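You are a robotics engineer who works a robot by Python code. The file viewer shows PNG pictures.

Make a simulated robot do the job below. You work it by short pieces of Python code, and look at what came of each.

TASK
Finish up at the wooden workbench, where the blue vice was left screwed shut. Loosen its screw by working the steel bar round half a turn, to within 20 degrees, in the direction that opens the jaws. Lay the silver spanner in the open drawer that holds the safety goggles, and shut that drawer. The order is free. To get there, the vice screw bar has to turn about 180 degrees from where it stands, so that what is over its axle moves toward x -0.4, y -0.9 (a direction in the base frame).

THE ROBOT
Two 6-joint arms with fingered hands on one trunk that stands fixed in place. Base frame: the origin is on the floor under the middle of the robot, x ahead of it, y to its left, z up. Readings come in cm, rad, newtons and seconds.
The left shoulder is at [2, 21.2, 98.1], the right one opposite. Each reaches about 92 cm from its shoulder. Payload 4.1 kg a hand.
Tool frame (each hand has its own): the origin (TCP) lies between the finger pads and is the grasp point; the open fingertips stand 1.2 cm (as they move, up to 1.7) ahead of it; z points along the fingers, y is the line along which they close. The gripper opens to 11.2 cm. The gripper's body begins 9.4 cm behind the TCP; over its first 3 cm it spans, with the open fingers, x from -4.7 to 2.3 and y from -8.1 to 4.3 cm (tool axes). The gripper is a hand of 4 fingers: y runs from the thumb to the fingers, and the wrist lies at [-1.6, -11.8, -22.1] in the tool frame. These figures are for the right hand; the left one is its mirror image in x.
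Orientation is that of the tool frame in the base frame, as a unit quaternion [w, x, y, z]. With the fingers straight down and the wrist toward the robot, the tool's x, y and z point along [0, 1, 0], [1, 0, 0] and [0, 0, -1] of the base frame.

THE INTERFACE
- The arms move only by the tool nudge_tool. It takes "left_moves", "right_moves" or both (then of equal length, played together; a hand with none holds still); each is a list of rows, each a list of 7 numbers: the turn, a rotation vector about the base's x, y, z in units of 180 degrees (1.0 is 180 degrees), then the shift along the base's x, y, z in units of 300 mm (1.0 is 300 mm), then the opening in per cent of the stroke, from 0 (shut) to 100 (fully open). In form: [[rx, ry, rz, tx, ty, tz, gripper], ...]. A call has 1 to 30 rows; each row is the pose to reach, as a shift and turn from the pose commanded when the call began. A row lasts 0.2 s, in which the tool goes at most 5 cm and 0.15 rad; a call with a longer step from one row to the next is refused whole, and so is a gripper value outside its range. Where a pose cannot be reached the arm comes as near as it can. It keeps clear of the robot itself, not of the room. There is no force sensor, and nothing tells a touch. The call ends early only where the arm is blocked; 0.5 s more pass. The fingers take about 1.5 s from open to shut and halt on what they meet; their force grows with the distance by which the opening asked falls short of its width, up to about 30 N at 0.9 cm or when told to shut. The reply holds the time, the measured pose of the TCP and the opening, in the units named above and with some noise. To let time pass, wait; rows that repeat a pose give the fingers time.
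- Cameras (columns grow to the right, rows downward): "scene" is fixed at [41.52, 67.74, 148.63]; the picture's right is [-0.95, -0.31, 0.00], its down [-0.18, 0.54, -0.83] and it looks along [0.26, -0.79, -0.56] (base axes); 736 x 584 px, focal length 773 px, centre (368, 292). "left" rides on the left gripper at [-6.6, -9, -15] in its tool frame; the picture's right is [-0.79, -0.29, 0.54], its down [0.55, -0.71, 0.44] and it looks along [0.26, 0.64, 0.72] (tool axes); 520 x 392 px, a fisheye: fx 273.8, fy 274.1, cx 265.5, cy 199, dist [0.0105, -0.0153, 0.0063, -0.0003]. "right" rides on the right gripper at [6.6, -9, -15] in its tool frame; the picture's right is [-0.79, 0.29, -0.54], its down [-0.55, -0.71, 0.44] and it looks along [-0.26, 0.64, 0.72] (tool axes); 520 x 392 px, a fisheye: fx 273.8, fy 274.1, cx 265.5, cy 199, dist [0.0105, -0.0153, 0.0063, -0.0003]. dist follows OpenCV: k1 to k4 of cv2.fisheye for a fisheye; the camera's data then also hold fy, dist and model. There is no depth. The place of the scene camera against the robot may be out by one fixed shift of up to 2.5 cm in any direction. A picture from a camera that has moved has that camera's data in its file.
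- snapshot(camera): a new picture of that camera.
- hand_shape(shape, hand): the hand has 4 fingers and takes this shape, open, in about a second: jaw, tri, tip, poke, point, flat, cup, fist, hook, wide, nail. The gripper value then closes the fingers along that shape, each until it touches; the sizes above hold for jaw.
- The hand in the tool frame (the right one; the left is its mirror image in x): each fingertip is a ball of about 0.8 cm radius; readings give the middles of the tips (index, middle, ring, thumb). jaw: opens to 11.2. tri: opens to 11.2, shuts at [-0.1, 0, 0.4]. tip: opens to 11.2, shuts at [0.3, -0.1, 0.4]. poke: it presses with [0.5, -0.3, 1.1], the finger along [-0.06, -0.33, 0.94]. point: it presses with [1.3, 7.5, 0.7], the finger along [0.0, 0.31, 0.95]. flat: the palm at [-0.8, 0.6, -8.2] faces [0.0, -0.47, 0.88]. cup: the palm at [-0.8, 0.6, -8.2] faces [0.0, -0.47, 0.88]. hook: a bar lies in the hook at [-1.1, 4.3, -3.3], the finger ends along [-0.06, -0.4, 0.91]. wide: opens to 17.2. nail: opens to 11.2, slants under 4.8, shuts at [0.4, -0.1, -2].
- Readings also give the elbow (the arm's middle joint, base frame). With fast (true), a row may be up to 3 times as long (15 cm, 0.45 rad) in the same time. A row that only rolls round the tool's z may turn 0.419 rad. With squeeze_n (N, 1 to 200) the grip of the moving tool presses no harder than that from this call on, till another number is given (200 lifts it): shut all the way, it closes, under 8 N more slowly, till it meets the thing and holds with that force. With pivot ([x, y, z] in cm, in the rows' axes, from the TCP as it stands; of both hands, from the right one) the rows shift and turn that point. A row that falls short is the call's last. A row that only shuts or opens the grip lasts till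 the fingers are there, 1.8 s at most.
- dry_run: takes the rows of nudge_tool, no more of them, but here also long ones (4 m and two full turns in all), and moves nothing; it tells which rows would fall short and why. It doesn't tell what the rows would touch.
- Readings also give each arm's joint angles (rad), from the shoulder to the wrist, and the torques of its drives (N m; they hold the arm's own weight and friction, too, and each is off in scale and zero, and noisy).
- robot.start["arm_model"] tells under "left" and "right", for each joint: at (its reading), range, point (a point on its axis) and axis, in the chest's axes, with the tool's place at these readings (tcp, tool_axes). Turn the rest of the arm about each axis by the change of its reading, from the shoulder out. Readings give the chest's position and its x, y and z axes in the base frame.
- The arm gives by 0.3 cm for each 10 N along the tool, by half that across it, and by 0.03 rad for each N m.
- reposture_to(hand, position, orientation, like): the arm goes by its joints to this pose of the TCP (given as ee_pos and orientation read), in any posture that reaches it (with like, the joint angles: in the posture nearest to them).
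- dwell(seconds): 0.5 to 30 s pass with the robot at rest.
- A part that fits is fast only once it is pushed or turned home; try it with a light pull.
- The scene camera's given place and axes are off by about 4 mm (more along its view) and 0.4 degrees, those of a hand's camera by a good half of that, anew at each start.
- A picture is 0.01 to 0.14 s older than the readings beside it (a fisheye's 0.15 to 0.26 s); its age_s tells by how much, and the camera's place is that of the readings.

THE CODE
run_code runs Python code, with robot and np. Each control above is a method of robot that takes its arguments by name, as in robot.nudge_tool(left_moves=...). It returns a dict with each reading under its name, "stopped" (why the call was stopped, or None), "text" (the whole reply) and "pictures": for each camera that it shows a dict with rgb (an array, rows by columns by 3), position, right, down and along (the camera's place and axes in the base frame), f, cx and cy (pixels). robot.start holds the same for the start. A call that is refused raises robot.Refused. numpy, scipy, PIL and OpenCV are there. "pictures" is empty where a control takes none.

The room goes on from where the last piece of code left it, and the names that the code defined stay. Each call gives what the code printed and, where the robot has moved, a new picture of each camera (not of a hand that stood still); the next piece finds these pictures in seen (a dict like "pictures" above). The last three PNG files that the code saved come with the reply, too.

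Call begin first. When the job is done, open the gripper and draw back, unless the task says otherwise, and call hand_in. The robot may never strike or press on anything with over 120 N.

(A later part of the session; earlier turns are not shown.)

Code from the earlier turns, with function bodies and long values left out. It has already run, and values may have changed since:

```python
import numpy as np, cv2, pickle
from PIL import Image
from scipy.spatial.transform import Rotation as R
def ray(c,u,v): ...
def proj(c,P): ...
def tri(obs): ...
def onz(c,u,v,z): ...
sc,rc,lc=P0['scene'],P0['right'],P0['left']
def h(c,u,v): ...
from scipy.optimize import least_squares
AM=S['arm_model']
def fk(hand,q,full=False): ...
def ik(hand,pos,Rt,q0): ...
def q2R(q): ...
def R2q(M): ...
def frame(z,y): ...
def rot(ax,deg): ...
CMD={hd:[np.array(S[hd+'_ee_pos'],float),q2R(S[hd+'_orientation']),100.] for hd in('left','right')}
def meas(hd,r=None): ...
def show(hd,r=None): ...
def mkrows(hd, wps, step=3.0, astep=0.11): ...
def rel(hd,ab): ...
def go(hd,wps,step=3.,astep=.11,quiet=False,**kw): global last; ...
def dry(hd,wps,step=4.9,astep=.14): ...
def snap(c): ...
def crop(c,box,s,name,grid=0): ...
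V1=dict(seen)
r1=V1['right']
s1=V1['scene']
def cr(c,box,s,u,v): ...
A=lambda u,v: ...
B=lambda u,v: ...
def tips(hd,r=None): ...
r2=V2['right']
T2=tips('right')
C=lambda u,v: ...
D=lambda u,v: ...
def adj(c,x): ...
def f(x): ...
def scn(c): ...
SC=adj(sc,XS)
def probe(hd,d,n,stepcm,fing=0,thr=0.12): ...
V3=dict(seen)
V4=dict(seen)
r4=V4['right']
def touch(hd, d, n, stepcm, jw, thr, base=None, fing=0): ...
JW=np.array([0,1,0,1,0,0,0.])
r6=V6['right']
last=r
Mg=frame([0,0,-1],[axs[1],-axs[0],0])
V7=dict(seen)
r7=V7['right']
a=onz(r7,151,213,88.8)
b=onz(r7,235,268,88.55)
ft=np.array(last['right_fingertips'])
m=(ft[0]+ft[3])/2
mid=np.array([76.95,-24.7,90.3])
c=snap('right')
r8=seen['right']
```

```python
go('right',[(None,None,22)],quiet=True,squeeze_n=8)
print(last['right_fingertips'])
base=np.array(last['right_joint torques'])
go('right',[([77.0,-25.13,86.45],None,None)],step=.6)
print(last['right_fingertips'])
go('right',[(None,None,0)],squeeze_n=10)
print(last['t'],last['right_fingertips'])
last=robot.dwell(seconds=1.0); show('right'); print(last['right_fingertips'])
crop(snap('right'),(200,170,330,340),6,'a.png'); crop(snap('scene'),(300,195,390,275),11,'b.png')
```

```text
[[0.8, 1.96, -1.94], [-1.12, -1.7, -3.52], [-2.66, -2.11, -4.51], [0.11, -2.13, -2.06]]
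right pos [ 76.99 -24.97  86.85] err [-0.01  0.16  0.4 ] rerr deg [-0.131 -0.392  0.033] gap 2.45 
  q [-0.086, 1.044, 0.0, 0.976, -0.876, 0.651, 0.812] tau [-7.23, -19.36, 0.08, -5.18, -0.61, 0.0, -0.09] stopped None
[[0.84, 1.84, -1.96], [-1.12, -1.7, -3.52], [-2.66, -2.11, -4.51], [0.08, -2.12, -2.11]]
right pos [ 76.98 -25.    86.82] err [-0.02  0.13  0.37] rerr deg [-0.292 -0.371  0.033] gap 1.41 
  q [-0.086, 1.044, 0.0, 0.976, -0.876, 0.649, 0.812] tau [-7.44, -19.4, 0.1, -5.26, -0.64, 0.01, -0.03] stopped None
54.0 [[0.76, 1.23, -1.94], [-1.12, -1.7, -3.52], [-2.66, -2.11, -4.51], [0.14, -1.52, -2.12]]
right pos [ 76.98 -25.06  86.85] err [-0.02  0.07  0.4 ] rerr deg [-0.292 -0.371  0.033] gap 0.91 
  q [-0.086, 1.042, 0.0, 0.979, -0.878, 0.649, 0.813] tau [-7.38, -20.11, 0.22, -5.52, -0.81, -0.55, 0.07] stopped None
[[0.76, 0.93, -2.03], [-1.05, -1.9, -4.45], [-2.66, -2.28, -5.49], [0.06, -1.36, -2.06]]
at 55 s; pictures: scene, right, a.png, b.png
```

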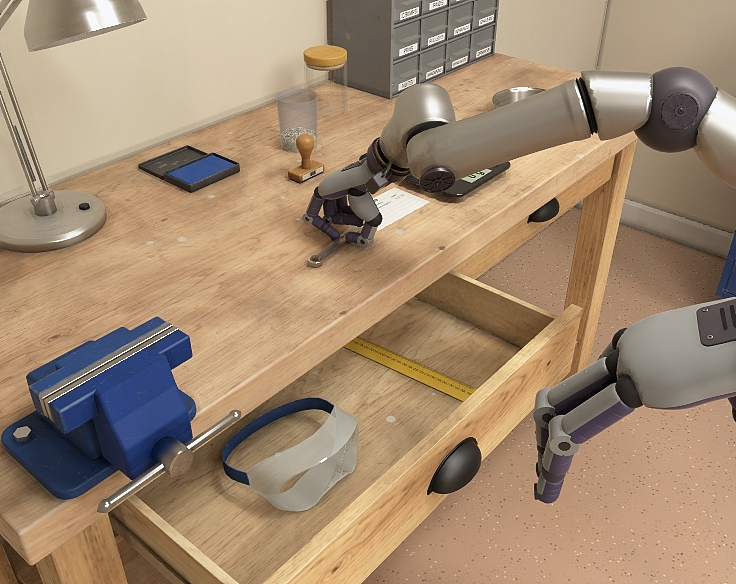

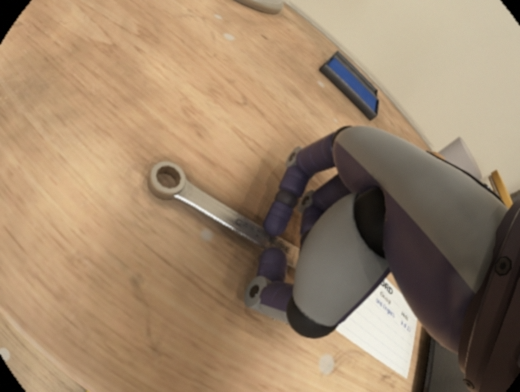

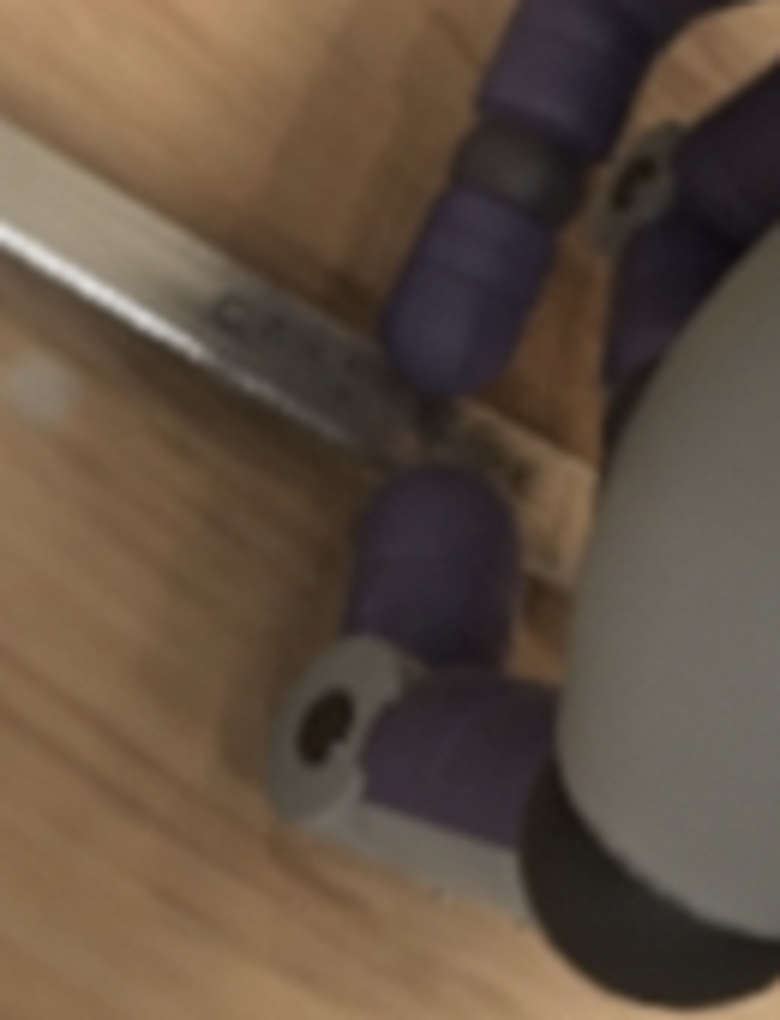

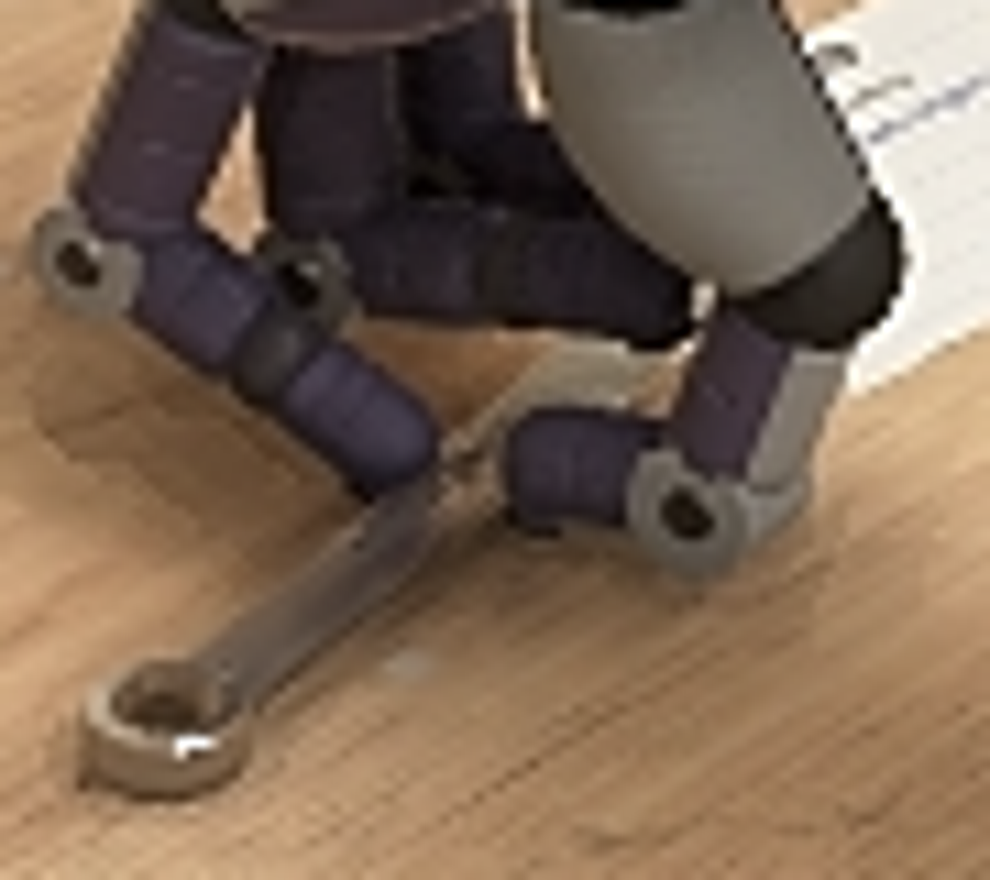

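```python
go('right',[(CMD['right'][0]+[0,0,.5],None,None)],step=.25); print(last['right_fingertips'])
go('right',[(CMD['right'][0]+[0,0,1.4],None,None)],step=.5); print(last['right_fingertips'])
crop(snap('right'),(130,140,330,340),5,'a.png'); crop(snap('scene'),(290,180,410,280),8,'b.png')
```

```text
right pos [ 77.01 -25.05  87.02] err [0.01 0.08 0.07] rerr deg [-0.251 -0.05  -0.128] gap 0.84 
  q [-0.087, 1.045, 0.0, 0.963, -0.862, 0.663, 0.796] tau [-8.75, -22.95, -0.07, -7.28, -0.95, -0.42, -0.07] stopped None
[[0.76, 0.93, -2.03], [-1.05, -1.9, -4.45], [-2.66, -2.28, -5.49], [0.17, -1.43, -2.13]]
right pos [ 76.9  -24.99  88.44] err [-0.1   0.14  0.09] rerr deg [-0.231  0.111 -0.128] gap 0.62 
  q [-0.101, 1.04, 0.0, 0.923, -0.824, 0.702, 0.754] tau [-8.62, -23.98, 0.18, -8.05, -1.27, -0.75, 0.02] stopped None
[[0.79, 1.1, -1.9], [-1.09, -1.97, -5.12], [-2.78, -2.3, -6.11], [0.1, -1.26, -2.16]]
at 57 s; pictures: scene, right, a.png, b.png
```

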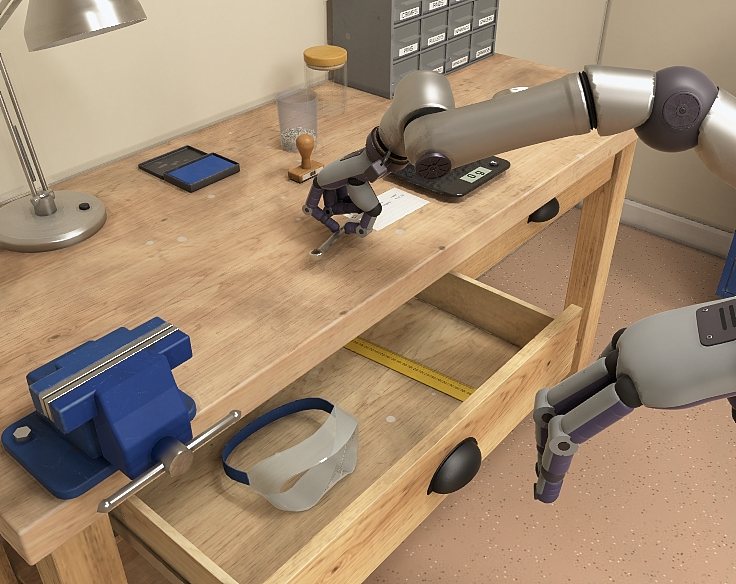

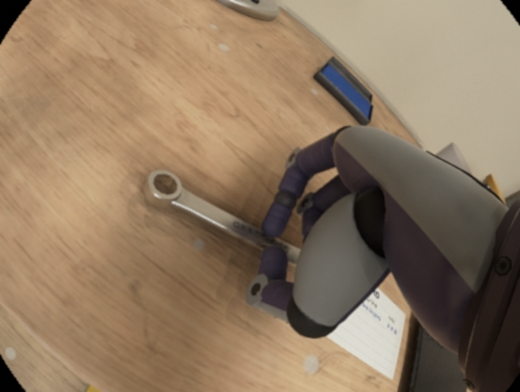

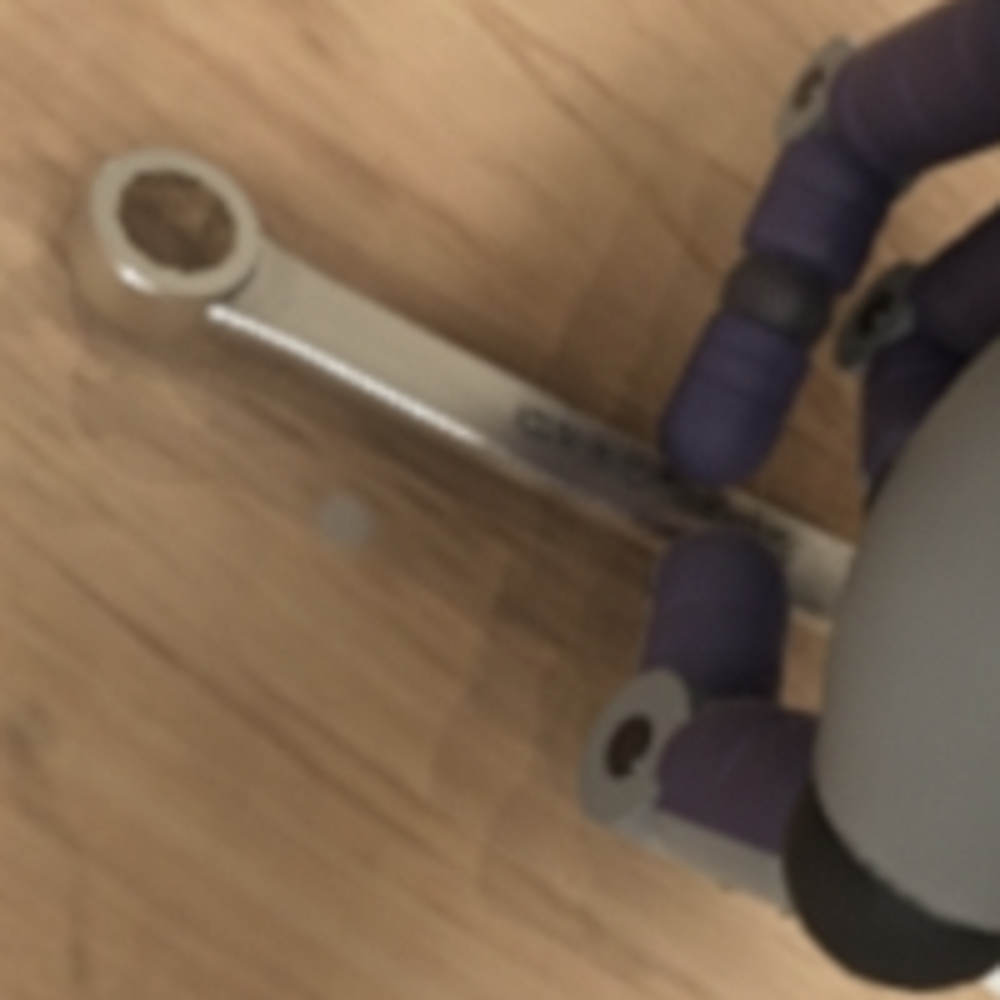

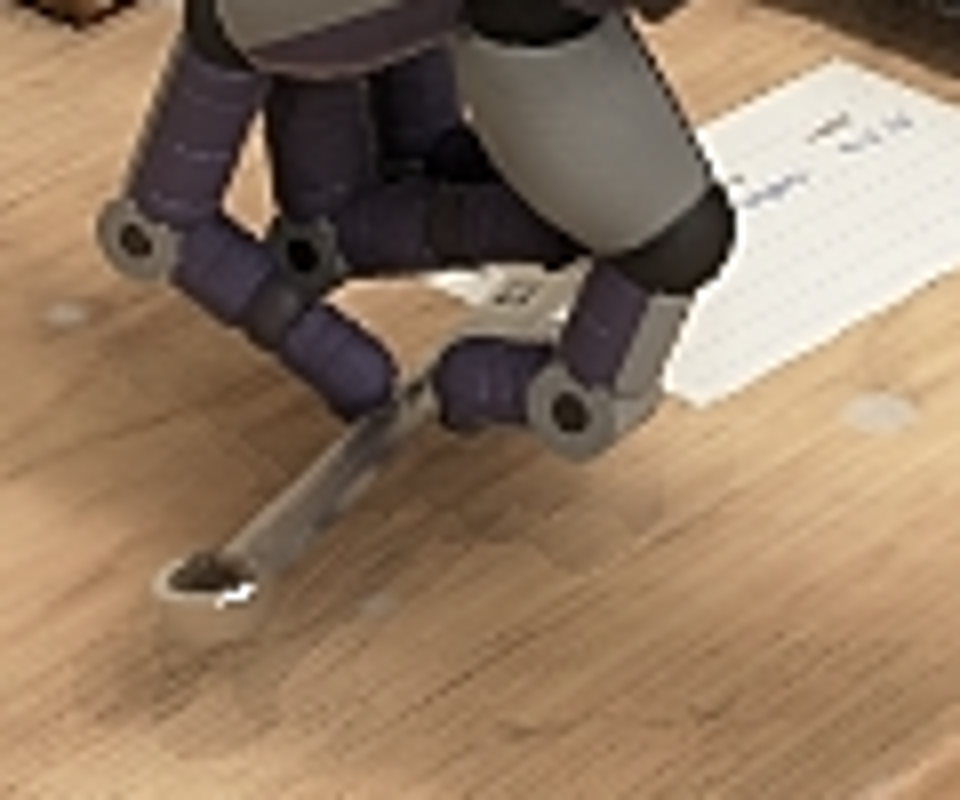

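```python
last=robot.dwell(seconds=2.0); show('right'); print(last['right_fingertips'])
crop(s1,(400,240,620,440),5,'a.png')
crop(rc,(10,70,260,392),3.5,'b.png')
crop(V1['left'],(230,0,520,230),4,'c.png')
```

```text
right pos [ 76.9  -25.01  88.42] err [-0.1   0.12  0.07] rerr deg [-0.231  0.111 -0.128] gap 0.56 
  q [-0.099, 1.04, 0.0, 0.923, -0.824, 0.702, 0.754] tau [-9.21, -24.14, 0.47, -7.7, -1.27, -0.65, 0.03] stopped None
[[0.79, 1.1, -1.9], [-1.1, -2.0, -5.45], [-2.8, -2.46, -6.23], [0.14, -1.3, -2.07]]
at 59 s; pictures: scene, a.png, b.png, c.png
```

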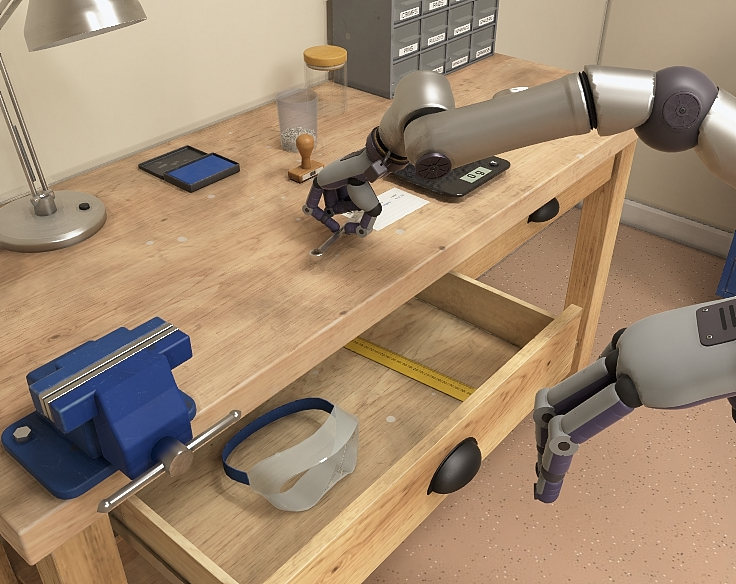

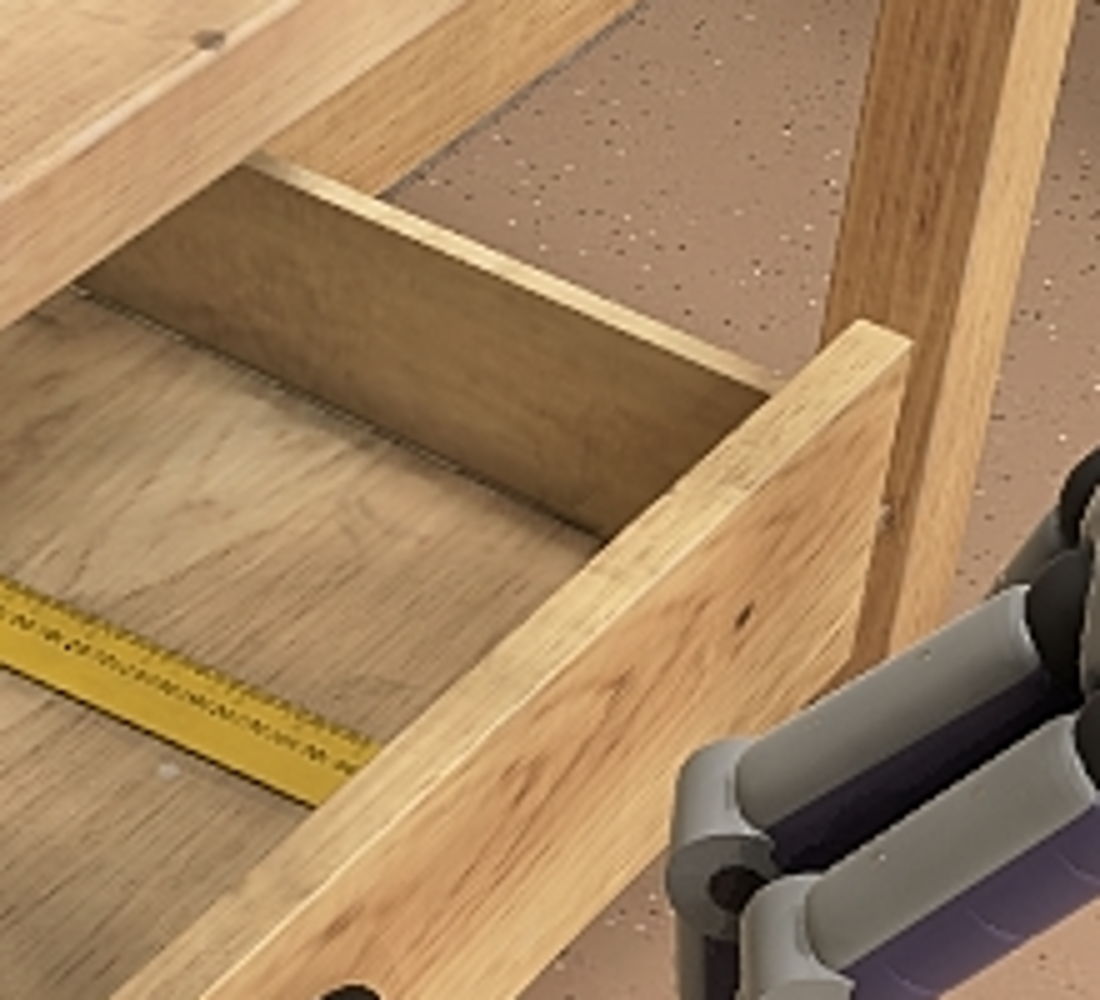

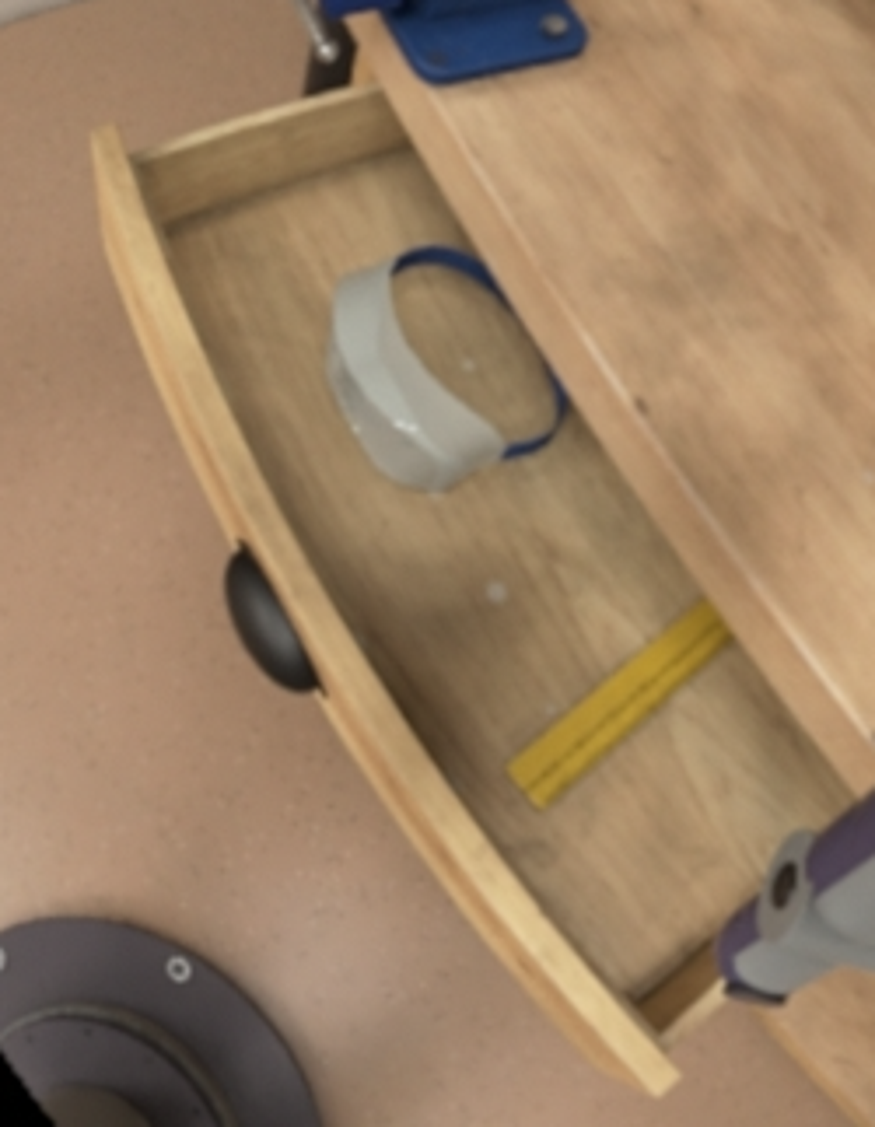

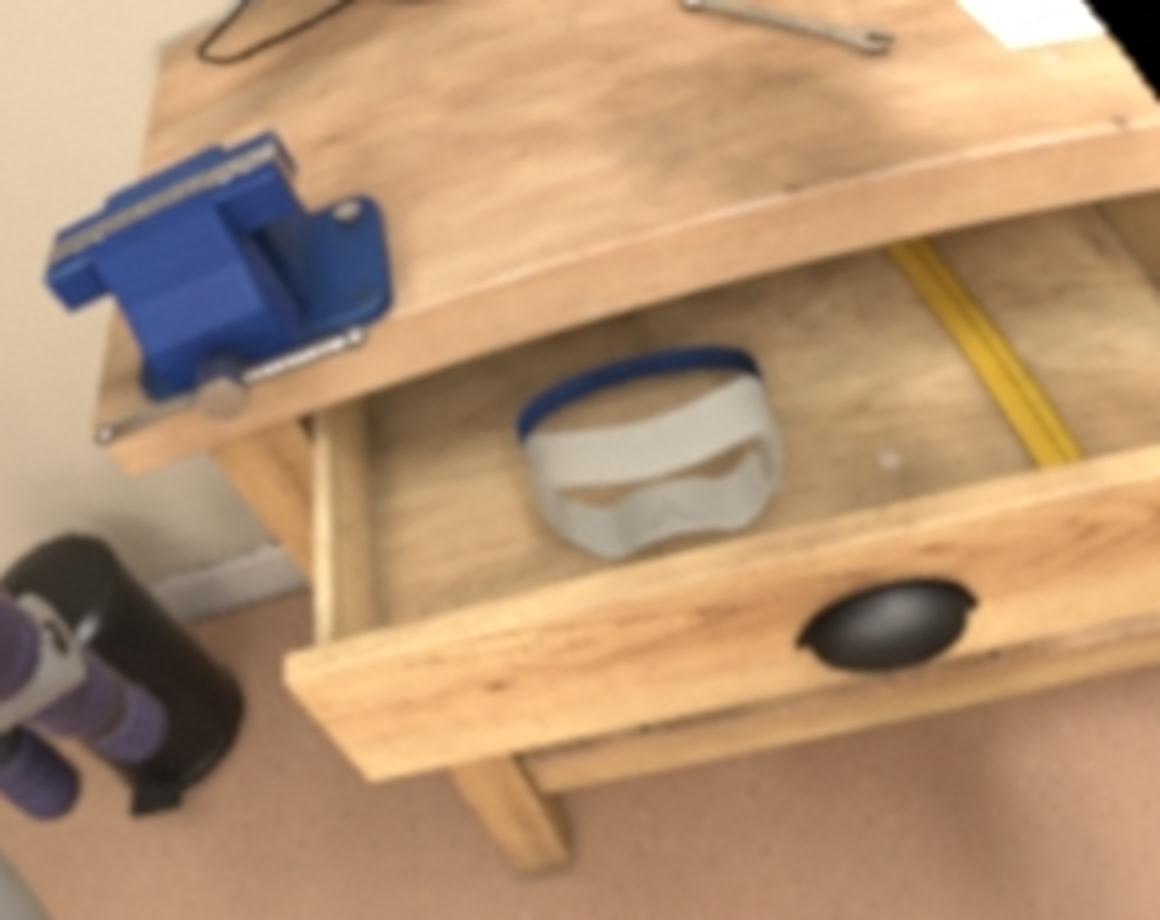

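```python
l1=V1['left']
Sa=lambda u,v:cr(sc,(400,240),5,u,v); Rb=lambda u,v:cr(rc,(10,70),3.5,u,v); Lc=lambda u,v:cr(l1,(230,0),4,u,v)
OBS={
 'FRo':[Sa(911,342),Rb(661,1098)],'FRi':[Sa(861,320),Rb(680,1077)],
 'FLo':[Rb(91,133),Lc(287,682),h(lc,582,533)],'FLi':[Rb(111,124),Lc(285,655),h(lc,580,515)],
 'FLb':[Lc(370,780),h(lc,633,558)],
 'knot':[Sa(208,40),Lc(1120,122),h(rc,523,562),(r1,242,343),(r4,282,339)],
 'knot2':[Rb(641,404),Lc(795,187),h(lc,903,234),(r1,109,251),(r4,49,144)],
 'spot':[h(sc,781,838),Rb(496,592),Lc(889,460),h(lc,937,385),(r1,93,312),(r4,23,302)],
 'barR':[h(sc,474,828),Rb(328,50),Lc(354,335),h(lc,627,345)],
 'barL':[h(sc,206,1015),h(rc,166,86),Lc(105,433)],
 'hub':[h(sc,362,925),Lc(222,398)],
 'bolt':[Rb(553,24),Lc(346,208),h(lc,626,222),(r1,38,95)],
 'ring0':[cr(sc,(190,190),6,213,277),C(204,285),A(345,466),h(lc,841,76),h(rc,556,307),(V3['right'],208,136)],
 'spot1':[cr(sc,(190,190),6,127,38),C(166,163),A(333,367),h(lc,799,64)],
 'spot2':[cr(sc,(190,190),6,882,393),C(252,921),A(309,845),cr(V3['right'],(170,180),6,378,745)],
 'btn':[h(sc,168,411),A(414,158),h(rc,606,213),h(lc,727,15),(r2,200,82)],
 'ring1':[(sc,314,259),(r7,151,213),(r6,131,214),cr(r8,(150,150),5,75,182)],
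}
LEFTS=[lc,l1]
def kind(c): return 0 if c.get('model')!='fisheye' else (2 if any(c is x for x in LEFTS) else 1)
def adjh(c,x):
    Mc=np.c_[c['right'],c['down'],c['along']]; M2=Mc@R.from_rotvec(x[3:]).as_matrix()
    return {**c,'position':c['position']+Mc@x[:3],'right':M2[:,0],'down':M2[:,1],'along':M2[:,2]}
KNOWN=[(T2[0],cr(sc,(200,140),5,567,348))]
ZP={'spot1':88.05,'spot2':88.05}
def BA():
    keys=list(OBS); x0=np.r_[np.zeros(18),np.concatenate([tri(OBS[k])[0] for k in keys])]
    def cam(c,x):
        k=kind(c); return adj(c,x[:6]) if k==0 else adjh(c,x[6*k:6*k+6])
    def f(x):
        res=[]
        for i,k in enumerate(keys):
            P=x[18+3*i:21+3*i]
            for c,u,v in OBS[k]: res+=list((proj(cam(c,x),P)-[u,v])/(.7 if kind(c)==0 else 1.1))
            if k in ZP: res.append((P[2]-ZP[k])/.15)
        for P,(c,u,v) in KNOWN: res+=list((proj(cam(c,x),P)-[u,v])/1.5)
        res+=list(x[:3]/1.5)+list(x[3:6]/.005)+list(x[6:9]/.2)+list(x[9:12]/.004)+list(x[12:15]/.2)+list(x[15:18]/.004)
        return np.array(res)
    r=least_squares(f,x0,loss='soft_l1'); x=r.x
    print('cams',x[:6],x[6:12],x[12:18],'rms',np.sqrt(np.mean(r.fun**2)),np.abs(r.fun).max())
    return x[:18],{k:x[18+3*i:21+3*i] for i,k in enumerate(keys)}
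XC,PT=BA(); SC=adj(sc,XC[:6])
def RC(c): return adjh(c,XC[6:12])
def LC(c): return adjh(c,XC[12:18])
e=PT['FLo']-PT['FRo']; print('front len',np.linalg.norm(e)); e[2]=0; e/=np.linalg.norm(e); n=np.array([e[1],-e[0],0]); print(e,n)
def B3(P): return np.array([P@n,P@e,P[2]])
def W(a,b,z): return a*n+b*e+np.array([0,0,z])
for k,v in PT.items(): print(k,v,B3(v))
for u,v in [(250,388),(350,315),(440,252),(20,545)]: print('edge',B3(onz(SC,u,v,88.05)))
print('edge',B3(onz(SC,*Sa(130,95)[1:],88.05)),B3(onz(RC(rc),*Rb(700,505)[1:],88.05)),B3(onz(RC(rc),*Rb(520,230)[1:],88.05)))
zf=PT['spot'][2]
for nm,uv in dict(rul1=(507,768),rul2=(541,808),rul3=(705,600),rul4=(735,640),gog=(440,490),gog2=(505,455),cornerL=(170,235),cornerR=(635,1000)).items(): print(nm,B3(onz(RC(rc),*Rb(*uv)[1:],zf+(2 if 'gog' in nm else 0))))
```

```text
cams [ 1.778 -0.012 -1.745  0.004  0.011  0.001] [-0.08   0.029 -0.002 -0.007  0.004  0.001] [ 0.036  0.17  -0.02  -0.004  0.004  0.002] rms 4.078468884793027 42.951912222043724
front len 62.07346470050823
[0.381 0.925 0.   ] [ 0.925 -0.381  0.   ]
FRo [ 41.588 -26.886  82.436] [48.692 -9.029 82.436]
FRi [ 43.048 -27.255  82.616] [50.182 -8.814 82.616]
FLo [65.219 30.513 82.364] [48.692 53.044 82.364]
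FLi [66.67  29.967 82.631] [50.241 53.092 82.631]
FLb [65.067 30.378 70.852] [48.602 52.862 70.852]
knot [ 62.699 -27.856  87.753] [68.582 -1.888 87.753]
knot2 [70.971 -7.917 87.812] [68.64  19.698 87.812]
spot [63.914 -7.127 71.945] [61.814 17.742 71.945]
barR [72.982 17.764 92.599] [60.724 44.211 92.599]
barL [79.238 31.765 92.051] [61.178 59.54  92.051]
hub [75.118 25.199 92.478] [59.868 51.899 92.478]
bolt [88.466 12.203 90.184] [77.158 44.963 90.184]
ring0 [ 93.253 -19.074  88.657] [93.493 17.864 88.657]
spot1 [ 94.245 -16.906  91.405] [93.584 20.246 91.405]
spot2 [ 76.403 -20.663  87.981] [78.516  9.979 87.981]
btn [116.824 -18.54   89.925] [115.085  27.331  89.925]
ring1 [ 78.774 -17.701  88.563] [79.581 13.621 88.563]
edge [66.624 37.525 88.05 ]
edge [67.352 19.698 88.05 ]
edge [67.754 -0.33  88.05 ]
edge [66.533 65.45  88.05 ]
edge [68.24   2.477 88.05 ] [67.988 13.582 88.05 ] [68.199 32.002 88.05 ]
rul1 [55.962  8.466 71.945]
rul2 [56.219  5.375 71.945]
rul3 [74.067 10.045 71.945]
rul4 [74.142  6.637 71.945]
gog [61.611 24.774 73.945]
gog2 [66.725 24.887 73.945]
cornerL [53.404 51.207 71.945]
cornerR [53.274 -7.127 71.945]
at 59 s; pictures: none, as the robot has not moved
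```

```python
OBS['spot1'][0]=h(sc,363,479)
XC,PT=BA(); SC=adj(sc,XC[:6])
e=PT['FLo']-PT['FRo']; print('front len',np.linalg.norm(e)); e[2]=0; e/=np.linalg.norm(e); n=np.array([e[1],-e[0],0]); print(e,n)
for k,v in PT.items(): print(k,v,B3(v))
for u,v in [(250,388),(350,315),(440,252),(20,545)]: print('edge',B3(onz(SC,u,v,88.05)))
print('edge',B3(onz(SC,*Sa(130,95)[1:],88.05)),B3(onz(RC(rc),*Rb(700,505)[1:],88.05)),B3(onz(RC(rc),*Rb(520,230)[1:],88.05)))
def onplane(c,u,v,nn,d):
    o,dd=ray(c,u,v); return o+dd*(d-o@nn)/(dd@nn)
print('under edge',B3(onplane(SC,*Sa(240,165)[1:],n,67.9)),B3(onplane(LC(l1),*Lc(600,320)[1:],n,67.9)))
# camera block on the right hand, seen in V2
p2_,M2_=T2,None
crop(V4['scene'],(370,90,620,270),5,'a.png')
crop(seen['scene'],(280,50,520,270),5,'b.png')
```

```text
cams [ 1.674 -0.157 -1.97   0.003  0.006 -0.001] [-0.064 -0.023 -0.071 -0.005  0.005  0.002] [ 0.016  0.122 -0.009 -0.003  0.003  0.002] rms 0.6011662687471817 3.3398886469215805
front len 62.123651328088506
[0.38  0.925 0.   ] [ 0.925 -0.38   0.   ]
FRo [ 41.667 -26.9    82.348] [48.767 -9.026 82.348]
FRi [ 43.124 -27.268  82.537] [50.255 -8.812 82.537]
FLo [65.301 30.553 82.484] [48.767 53.098 82.484]
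FLi [66.748 30.005 82.751] [50.315 53.142 82.751]
FLb [65.18  30.433 70.937] [48.701 52.941 70.937]
knot [ 62.732 -27.858  87.793] [68.613 -1.899 87.793]
knot2 [71.04  -7.867 87.874] [68.691 19.75  87.874]
spot [63.995 -7.104 72.069] [61.886 17.776 72.069]
barR [72.945 17.779 92.801] [60.697 44.193 92.801]
barL [79.184 31.717 92.301] [61.164 59.456 92.301]
hub [75.058 25.205 92.723] [59.826 51.864 92.723]
bolt [88.562 12.248 90.285] [77.243 45.019 90.285]
ring0 [ 93.147 -19.024  88.879] [93.381 17.843 88.879]
spot1 [ 99.724 -17.622  88.021] [98.93  21.641 88.021]
spot2 [ 76.427 -20.686  88.047] [78.55   9.944 88.047]
btn [116.575 -18.47   90.313] [114.837  27.267  90.313]
ring1 [ 78.749 -17.67   88.745] [79.55  13.617 88.745]
edge [66.795 37.36  88.05 ]
edge [67.465 19.566 88.05 ]
edge [67.8   -0.404 88.05 ]
edge [66.799 65.261 88.05 ]
edge [68.297  2.389 88.05 ] [68.114 13.642 88.05 ] [68.346 32.128 88.05 ]
under edge [67.9   -2.947 83.198] [67.9   32.779 83.141]
at 59 s; pictures: a.png, b.png
```

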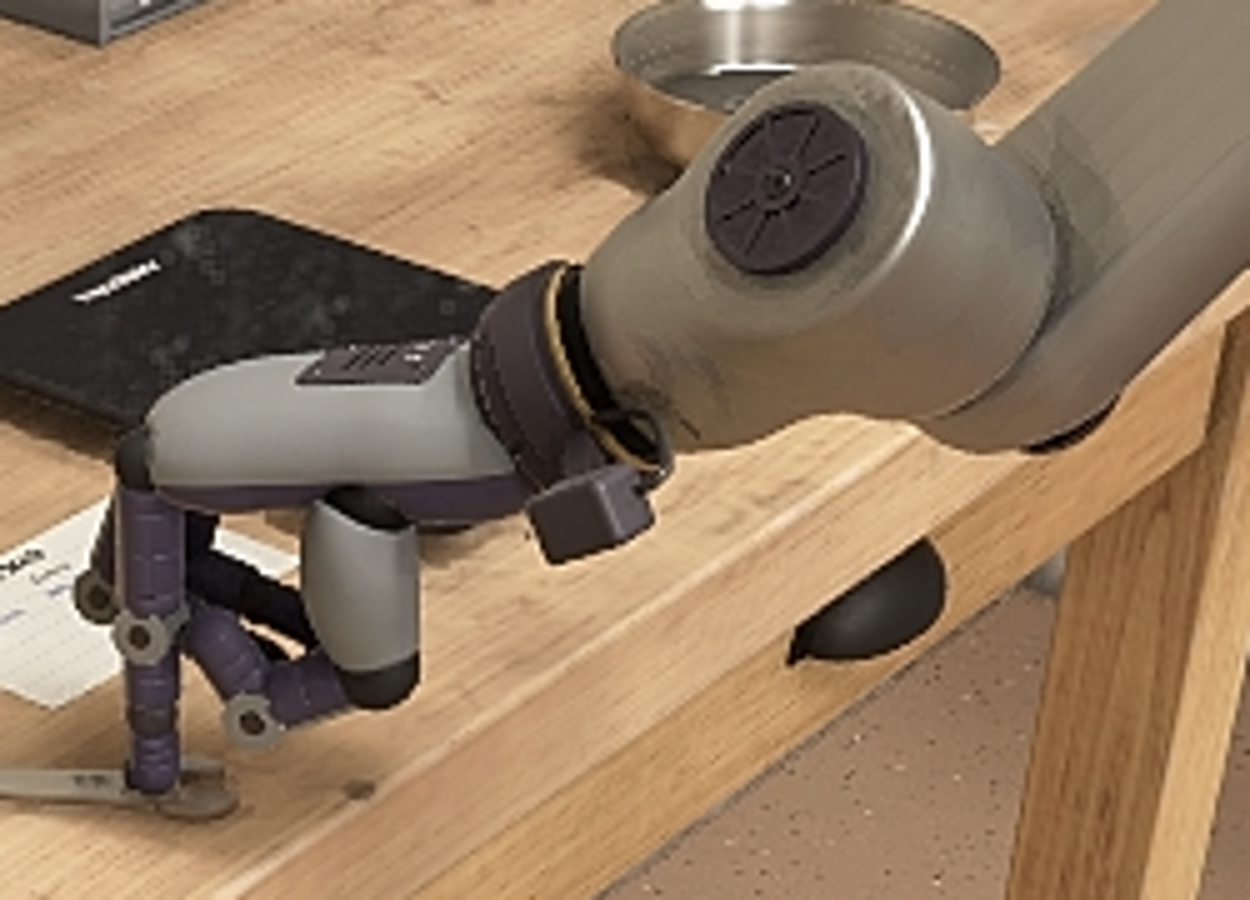

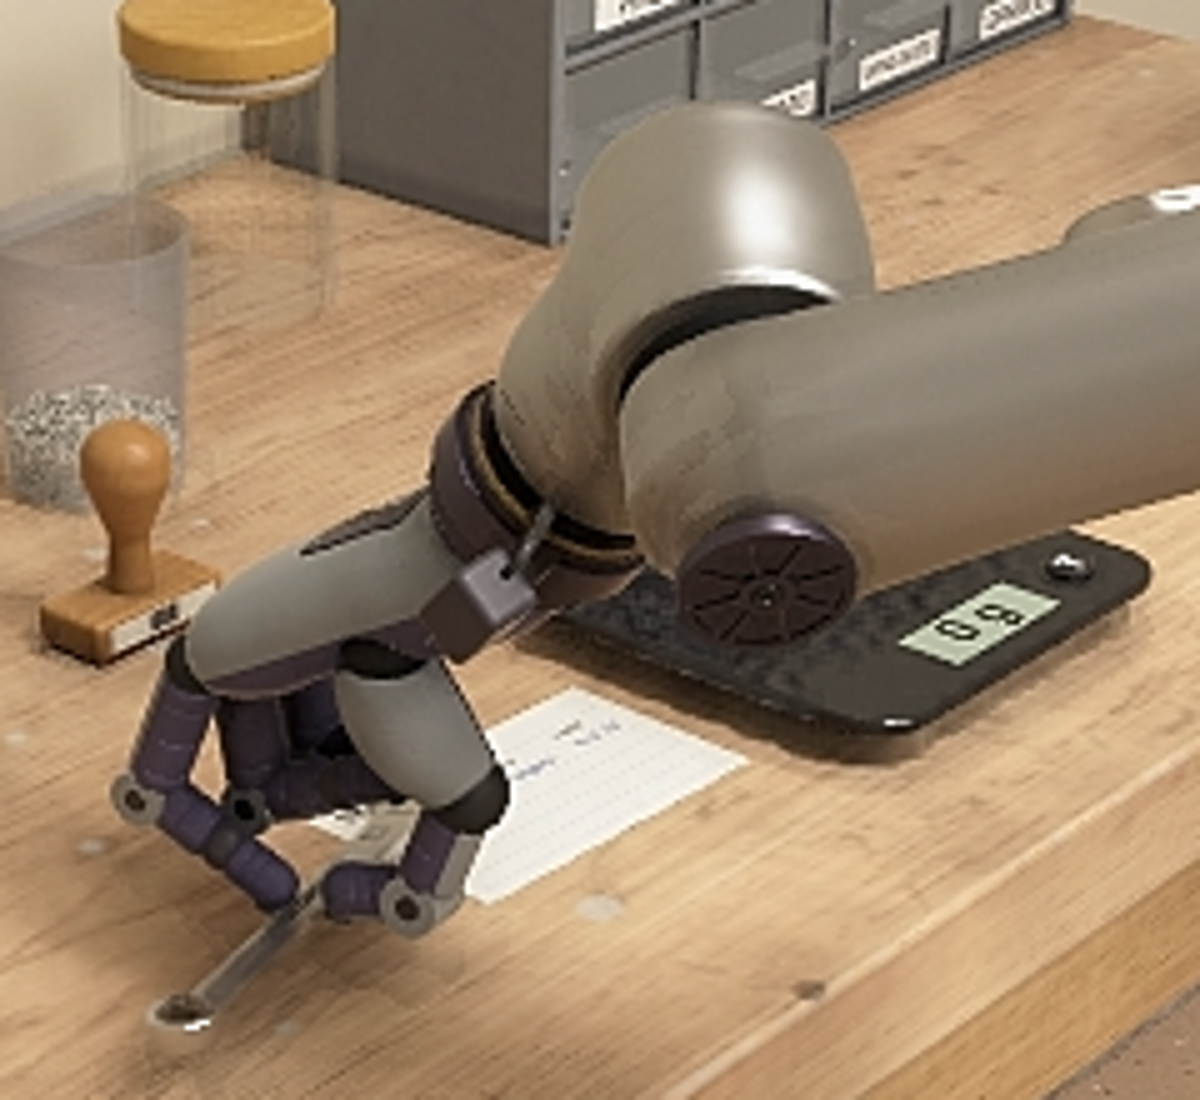

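```python
def axes(hand,q):
    m=AM[hand]; Rm=np.eye(3); out=[]
    for i in range(7):
        a=np.array(m['axis'][i]); out.append(Rm@a)
        if np.linalg.norm(a)>.5: Rm=Rm@R.from_rotvec(a/np.linalg.norm(a)*(q[i]-m['at'][i])).as_matrix()
    return np.array(out)
def dump(hand,q,box,s):
    p,M,P=fk(hand,q,True); a=axes(hand,q); Wp=P[5]
    px=lambda X:((proj(SC,X)-box+.5)*s-.5).round()
    print('wrist',Wp,px(Wp),'depth',(Wp-SC['position'])@SC['along'],'a5',a[5])
    for t in(-9,-8,-7,-6,-5,5,6,7,8,9): print(t,px(Wp+t*a[5]),end='; ')
    print()
    for t in(4,6,8,10,12): print('fl',t,px(Wp-t*a[6]),px(Wp+t*a[6]),end='; ')
    print('\ncam',px(p+M@np.array([6.6,-9,-15])),'elbow',px(P[3]),'j4',px(P[4]))
dump('right',[0.129,0.634,0.0,1.824,-2.595,0.344,2.438],np.array([370,90]),5)
dump('right',last['right_joint angles'],np.array([280,50]),5)
```

```text
wrist [ 50.328 -25.586 107.582] [866. 241.] depth 96.97744038372896 a5 [-0.509 -0.635 -0.581]
-9 [666. 100.]; -8 [690. 117.]; -7 [713. 133.]; -6 [736. 149.]; -5 [758. 165.]; 5 [966. 312.]; 6 [985. 325.]; 7 [1004.  338.]; 8 [1023.  352.]; 9 [1041.  365.]; 
fl 4 [1008.  169.] [731. 310.]; fl 6 [1081.  131.] [666. 343.]; fl 8 [1157.   93.] [603. 375.]; fl 10 [1234.   53.] [541. 407.]; fl 12 [1314.   13.] [480. 437.]; 
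cam [549. 535.] elbow [2040. -399.] j4 [1602. -219.]
wrist [ 65.137 -23.619 110.601] [729. 283.] depth 97.46261862863511 a5 [-0.346  0.841 -0.415]
-9 [694.  32.]; -8 [698.  59.]; -7 [701.  86.]; -6 [705. 113.]; -5 [709. 141.]; 5 [751. 432.]; 6 [755. 463.]; 7 [760. 494.]; 8 [764. 526.]; 9 [769. 558.]; 
fl 4 [821. 178.] [643. 382.]; fl 6 [870. 123.] [601. 429.]; fl 8 [919.  66.] [561. 475.]; fl 10 [971.   7.] [521. 520.]; fl 12 [1024.  -53.] [483. 564.]; 
cam [458. 635.] elbow [1986.  296.] j4 [1550.  249.]
at 59 s; pictures: none, as the robot has not moved
```

```python
def body(hand,q,shape='nail'):
    p,M,P=fk(hand,q,True); a=axes(hand,q); Wp=P[5]; sg=1 if hand=='right' else -1
    a5=a[5]*PS[hand]; fl=M@np.array([0,.6,.8]); L=[]
    for t,r in((-1,5),(3,5),(7.3,4.2)): L.append(('wr%g'%t,Wp+t*a5,r))
    for s in np.linspace(0,1,6)[1:]: L.append(('fore',(Wp+7*a5)*(1-s)+P[4]*s,4.5))
    for s in np.linspace(0,1,3): L.append(('elb',P[3]*(1-s)+P[4]*s,6))
    L.append(('neck',Wp+4.5*fl,4.3))
    for an in np.linspace(0,2*np.pi,12,endpoint=False):
        L.append(('flange',Wp+8.8*fl+3.2*(np.cos(an)*M[:,0]+np.sin(an)*np.cross(fl,M[:,0])),1.3))
    T=lambda x,y,z:p+M@np.array([sg*x,y,z])
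    L.append(('cam',T(6.6,-9,-15)-1.*(M@np.array([-.26*sg,.64,.72])),2.3))
    for x in(.6,-1.3,-3.2):
        for y,z,r in((2.8,-9.3,1.7),(0,-11,2.2),(-3,-12.3,2.6),(-5,-13,2.8)): L.append(('palm',T(x,y,z),r))
    for nm,x,y,z,r in FING[shape]: L.append((nm,T(x,y,z),r))
    return L
FING={'nail':[('pip',1,4.8,-5,1.1),('pipm',-1.1,3.5,-4.5,1.1),('pipr',-3.3,2.8,-5,1.1),('th',0,-4.8,-6.3,1.6),('th2',0,-4,-2.4,1.1)]}
PS={'right':1,'left':1}
BOX={'top':([67.9,-80,83.1],[130,67,88.05]),'front':([48.7,-9,70.9],[50.3,53.1,82.5]),'sideR':([50,-8.3,71],[90,-7,81]),'sideL':([50,51,71],[90,52.4,81]),'handle':([45.5,17,74],[48.7,27,79.5])}
def clear(L,boxes):
    out={}
    for b,(lo,hi) in boxes.items():
        d=[(np.linalg.norm(np.maximum(0,np.maximum(np.array(lo)-B3(c),B3(c)-np.array(hi))))-r,nm) for nm,c,r in L]
        m=min(d); out[b]=(round(float(m[0]),1),m[1])
    return out
pinch=np.array([.45,-.1,-1.5])
def drawerM(yaw,lean): return rot(e,lean)@rot([0,0,1],yaw)@frame([0,0,-1],n)
q0=last['right_joint angles']
for yaw in(-60,-45,-30,0,30,45):
  for lean in(0,8):
    M=drawerM(yaw,lean); t=W(60.3,17,72.5); q,er=ik('right',t-M@pinch,M,q0)
    q2,_=ik('right',t+[0,0,10]-M@pinch,M,q)
    c=clear(body('right',q),BOX); c2=clear(body('right',q2),BOX)
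    print(yaw,lean,q.round(2),round(er,2),c['top'],c['front'],c2['top'])
```

```text
-60 0 [-0.43  1.36  0.    1.16 -0.97  1.28  2.48] 0.0 (4.5, 'cam') (1.8, 'flange') (3.6, 'pip')
-60 8 [-0.41  1.42  0.    0.95 -0.83  1.39  2.24] 0.0 (2.5, 'cam') (3.6, 'palm') (3.1, 'pip')
-45 0 [-0.41  1.26  0.    1.41 -1.17  1.1   2.46] 0.0 (4.4, 'palm') (1.0, 'flange') (2.6, 'pip')
-45 8 [-0.4   1.29  0.    1.25 -0.98  1.15  2.2 ] 0.0 (3.7, 'palm') (3.0, 'flange') (2.2, 'pip')
-30 0 [-0.37  1.18  0.    1.6  -1.41  0.95  2.44] 0.0 (4.0, 'palm') (0.7, 'flange') (2.0, 'pip')
-30 8 [-0.37  1.2   0.    1.47 -1.18  0.95  2.17] 0.0 (3.4, 'palm') (2.6, 'flange') (1.5, 'pip')
0 0 [-0.23  1.07  0.    1.82 -1.97  0.71  2.39] 0.0 (3.8, 'palm') (0.7, 'flange') (1.6, 'pip')
0 8 [-0.24  1.07  0.    1.73 -1.66  0.61  2.1 ] 0.0 (3.2, 'palm') (2.6, 'flange') (1.2, 'pip')
30 0 [-0.06  1.02  0.    1.81 -2.5   0.4   2.28] 0.0 (2.6, 'palm') (1.9, 'cam') (2.1, 'pipr')
30 8 [-0.08  1.02  0.    1.75 -2.14  0.26  1.97] 0.0 (2.4, 'palm') (3.4, 'cam') (1.0, 'palm')
45 0 [-0.02  1.04  0.    1.45  2.33 -0.09 -2.83] 0.0 (2.4, 'palm') (1.9, 'cam') (2.0, 'pipr')
45 8 [-0.    1.03  0.    1.68 -2.34  0.05  1.89] 0.0 (1.8, 'palm') (3.4, 'cam') (0.8, 'palm')
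at 59 s; pictures: none, as the robot has not moved
```

```python
Md=drawerM(-45,5); tH=W(59.7,16.3,92.0)
p1=CMD['right'][0]+[0,0,2]
wps=[(p1,None,None),(tH-Md@pinch,Md,None)]
q=q0
for p,M,g in mkrows('right',wps,3,.15):
    q,er=ik('right',p,M,q); print(q.round(2),round(er,2),clear(body('right',q),BOX)['top'])
go('right',wps[:1],step=.7,quiet=True)
go('right',wps[1:],step=.9,astep=.04)
print(last['right_fingertips'])
```

```text
[-0.11  1.04  0.    0.86 -0.77  0.75  0.69] 0.0 (3.6, 'th2')
[-0.15  0.97  0.    1.06 -0.95  0.76  1.01] 0.0 (3.7, 'th2')
[-0.2   0.94  0.    1.18 -1.05  0.82  1.25] 0.0 (3.7, 'th2')
[-0.25  0.92  0.    1.25 -1.09  0.9   1.44] 0.0 (3.8, 'th2')
[-0.31  0.92  0.    1.28 -1.08  1.    1.59] 0.0 (4.1, 'th2')
[-0.37  0.93  0.    1.3  -1.05  1.1   1.72] 0.0 (5.3, 'th2')
[-0.42  0.95  0.    1.29 -1.01  1.2   1.83] 0.0 (5.7, 'pipm')
[-0.47  0.97  0.    1.26 -0.95  1.3   1.93] 0.0 (6.1, 'pip')
[-0.52  1.    0.    1.23 -0.88  1.4   2.03] 0.0 (7.1, 'pip')
right pos [60.92 -7.73 90.48] err [ 0.005  0.123 -0.047] rerr deg [ 0.074  0.096 -0.021] gap 0.53 
  q [-0.522, 1.004, 0.0, 1.22, -0.88, 1.4, 2.028] tau [-7.74, -21.26, 0.42, -7.06, -1.51, 0.48, 0.03] stopped None
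[[0.71, 0.88, -2.03], [-1.1, -2.0, -5.45], [-2.8, -2.46, -6.23], [0.01, -1.35, -1.89]]
at 66 s; pictures: scene, right
```

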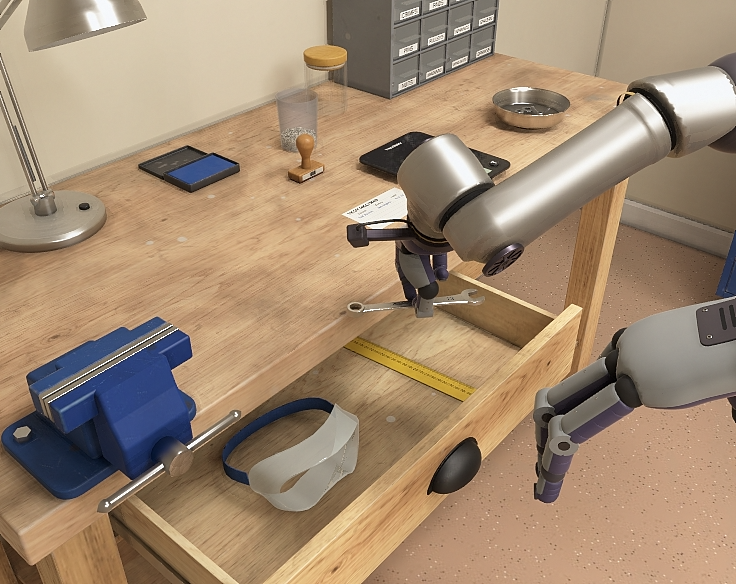

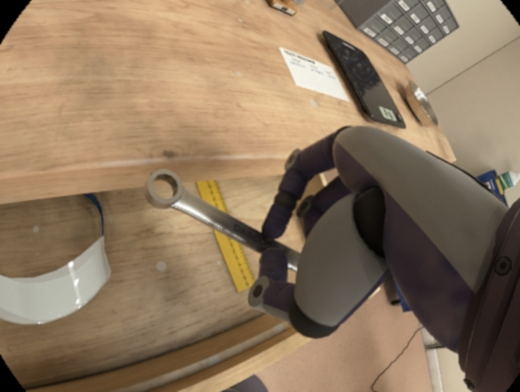

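```python
r9=RC(seen['right'])
ringp,er=tri([(r9,164,187),(SC,356,305)]); print(B3(ringp),er)
print('open',B3(onz(SC,475,296,ringp[2])), B3(onz(SC,485,296,ringp[2])))
print('edge',B3(onz(r9,150,170,88.05)),'gog',B3(onz(r9,108,265,74.5)),B3(onz(r9,103,235,74)),'rul',B3(onz(r9,236,293,72.2)),B3(onz(r9,198,182,72.2)))
if B3(ringp)[0]+1.1<67.2:
    go('right',[(CMD['right'][0]-[0,0,12],None,None)],step=1.2)
```

```text
[64.015 22.279 92.702] [0.025 0.025]
open [54.284 11.388 92.702] [53.359 10.59  92.702]
edge [67.187 21.332 88.05 ] gog [62.862 24.335 74.5  ] [66.325 24.134 74.   ] rul [55.58   8.654 72.2  ] [72.111  9.391 72.2  ]
right pos [60.76 -7.8  78.58] err [-0.155  0.053  0.053] rerr deg [0.193 0.12  0.109] gap 0.02 
  q [-0.45, 1.129, 0.0, 1.375, -0.986, 1.192, 2.229] tau [-7.5, -22.62, 0.19, -5.67, -1.25, 0.48, 0.04] stopped None
at 68 s; pictures: scene, right
```

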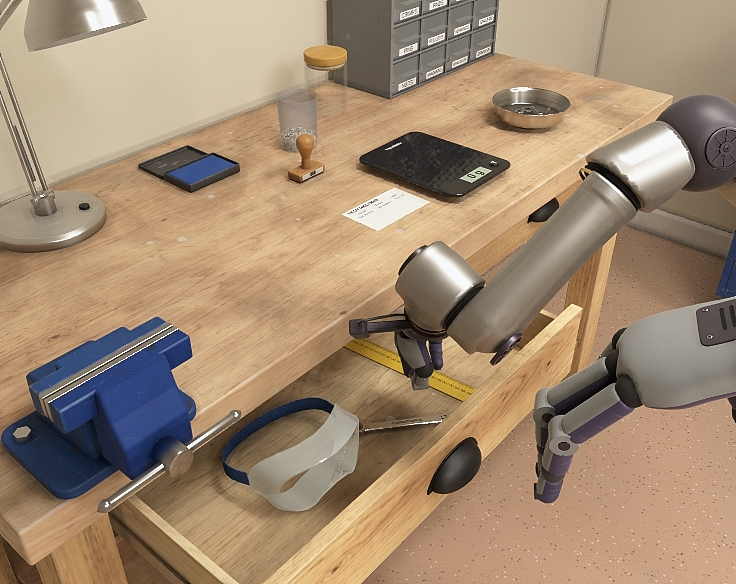

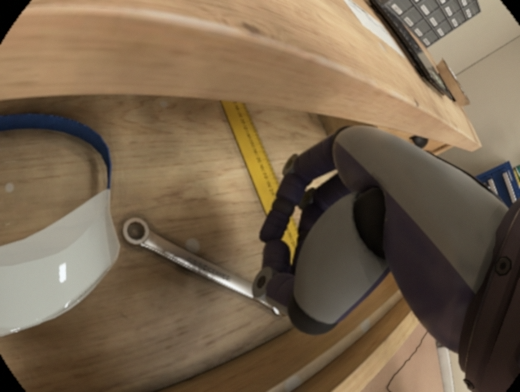

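```python
last=robot.dwell(seconds=1.0)
V10={'right':snap('right'),'scene':snap('scene')}
crop(V10['right'],(90,180,320,350),5,'a.png'); crop(V10['scene'],(320,360,490,470),7,'b.png')
d=np.abs(V10['scene']['rgb'].astype(int)-s1['rgb'].astype(int)).max(2); Image.fromarray(np.clip(d*4,0,255).astype('uint8')).save('c.png')
```

```text
at 69 s; pictures: scene, a.png, b.png, c.png
```

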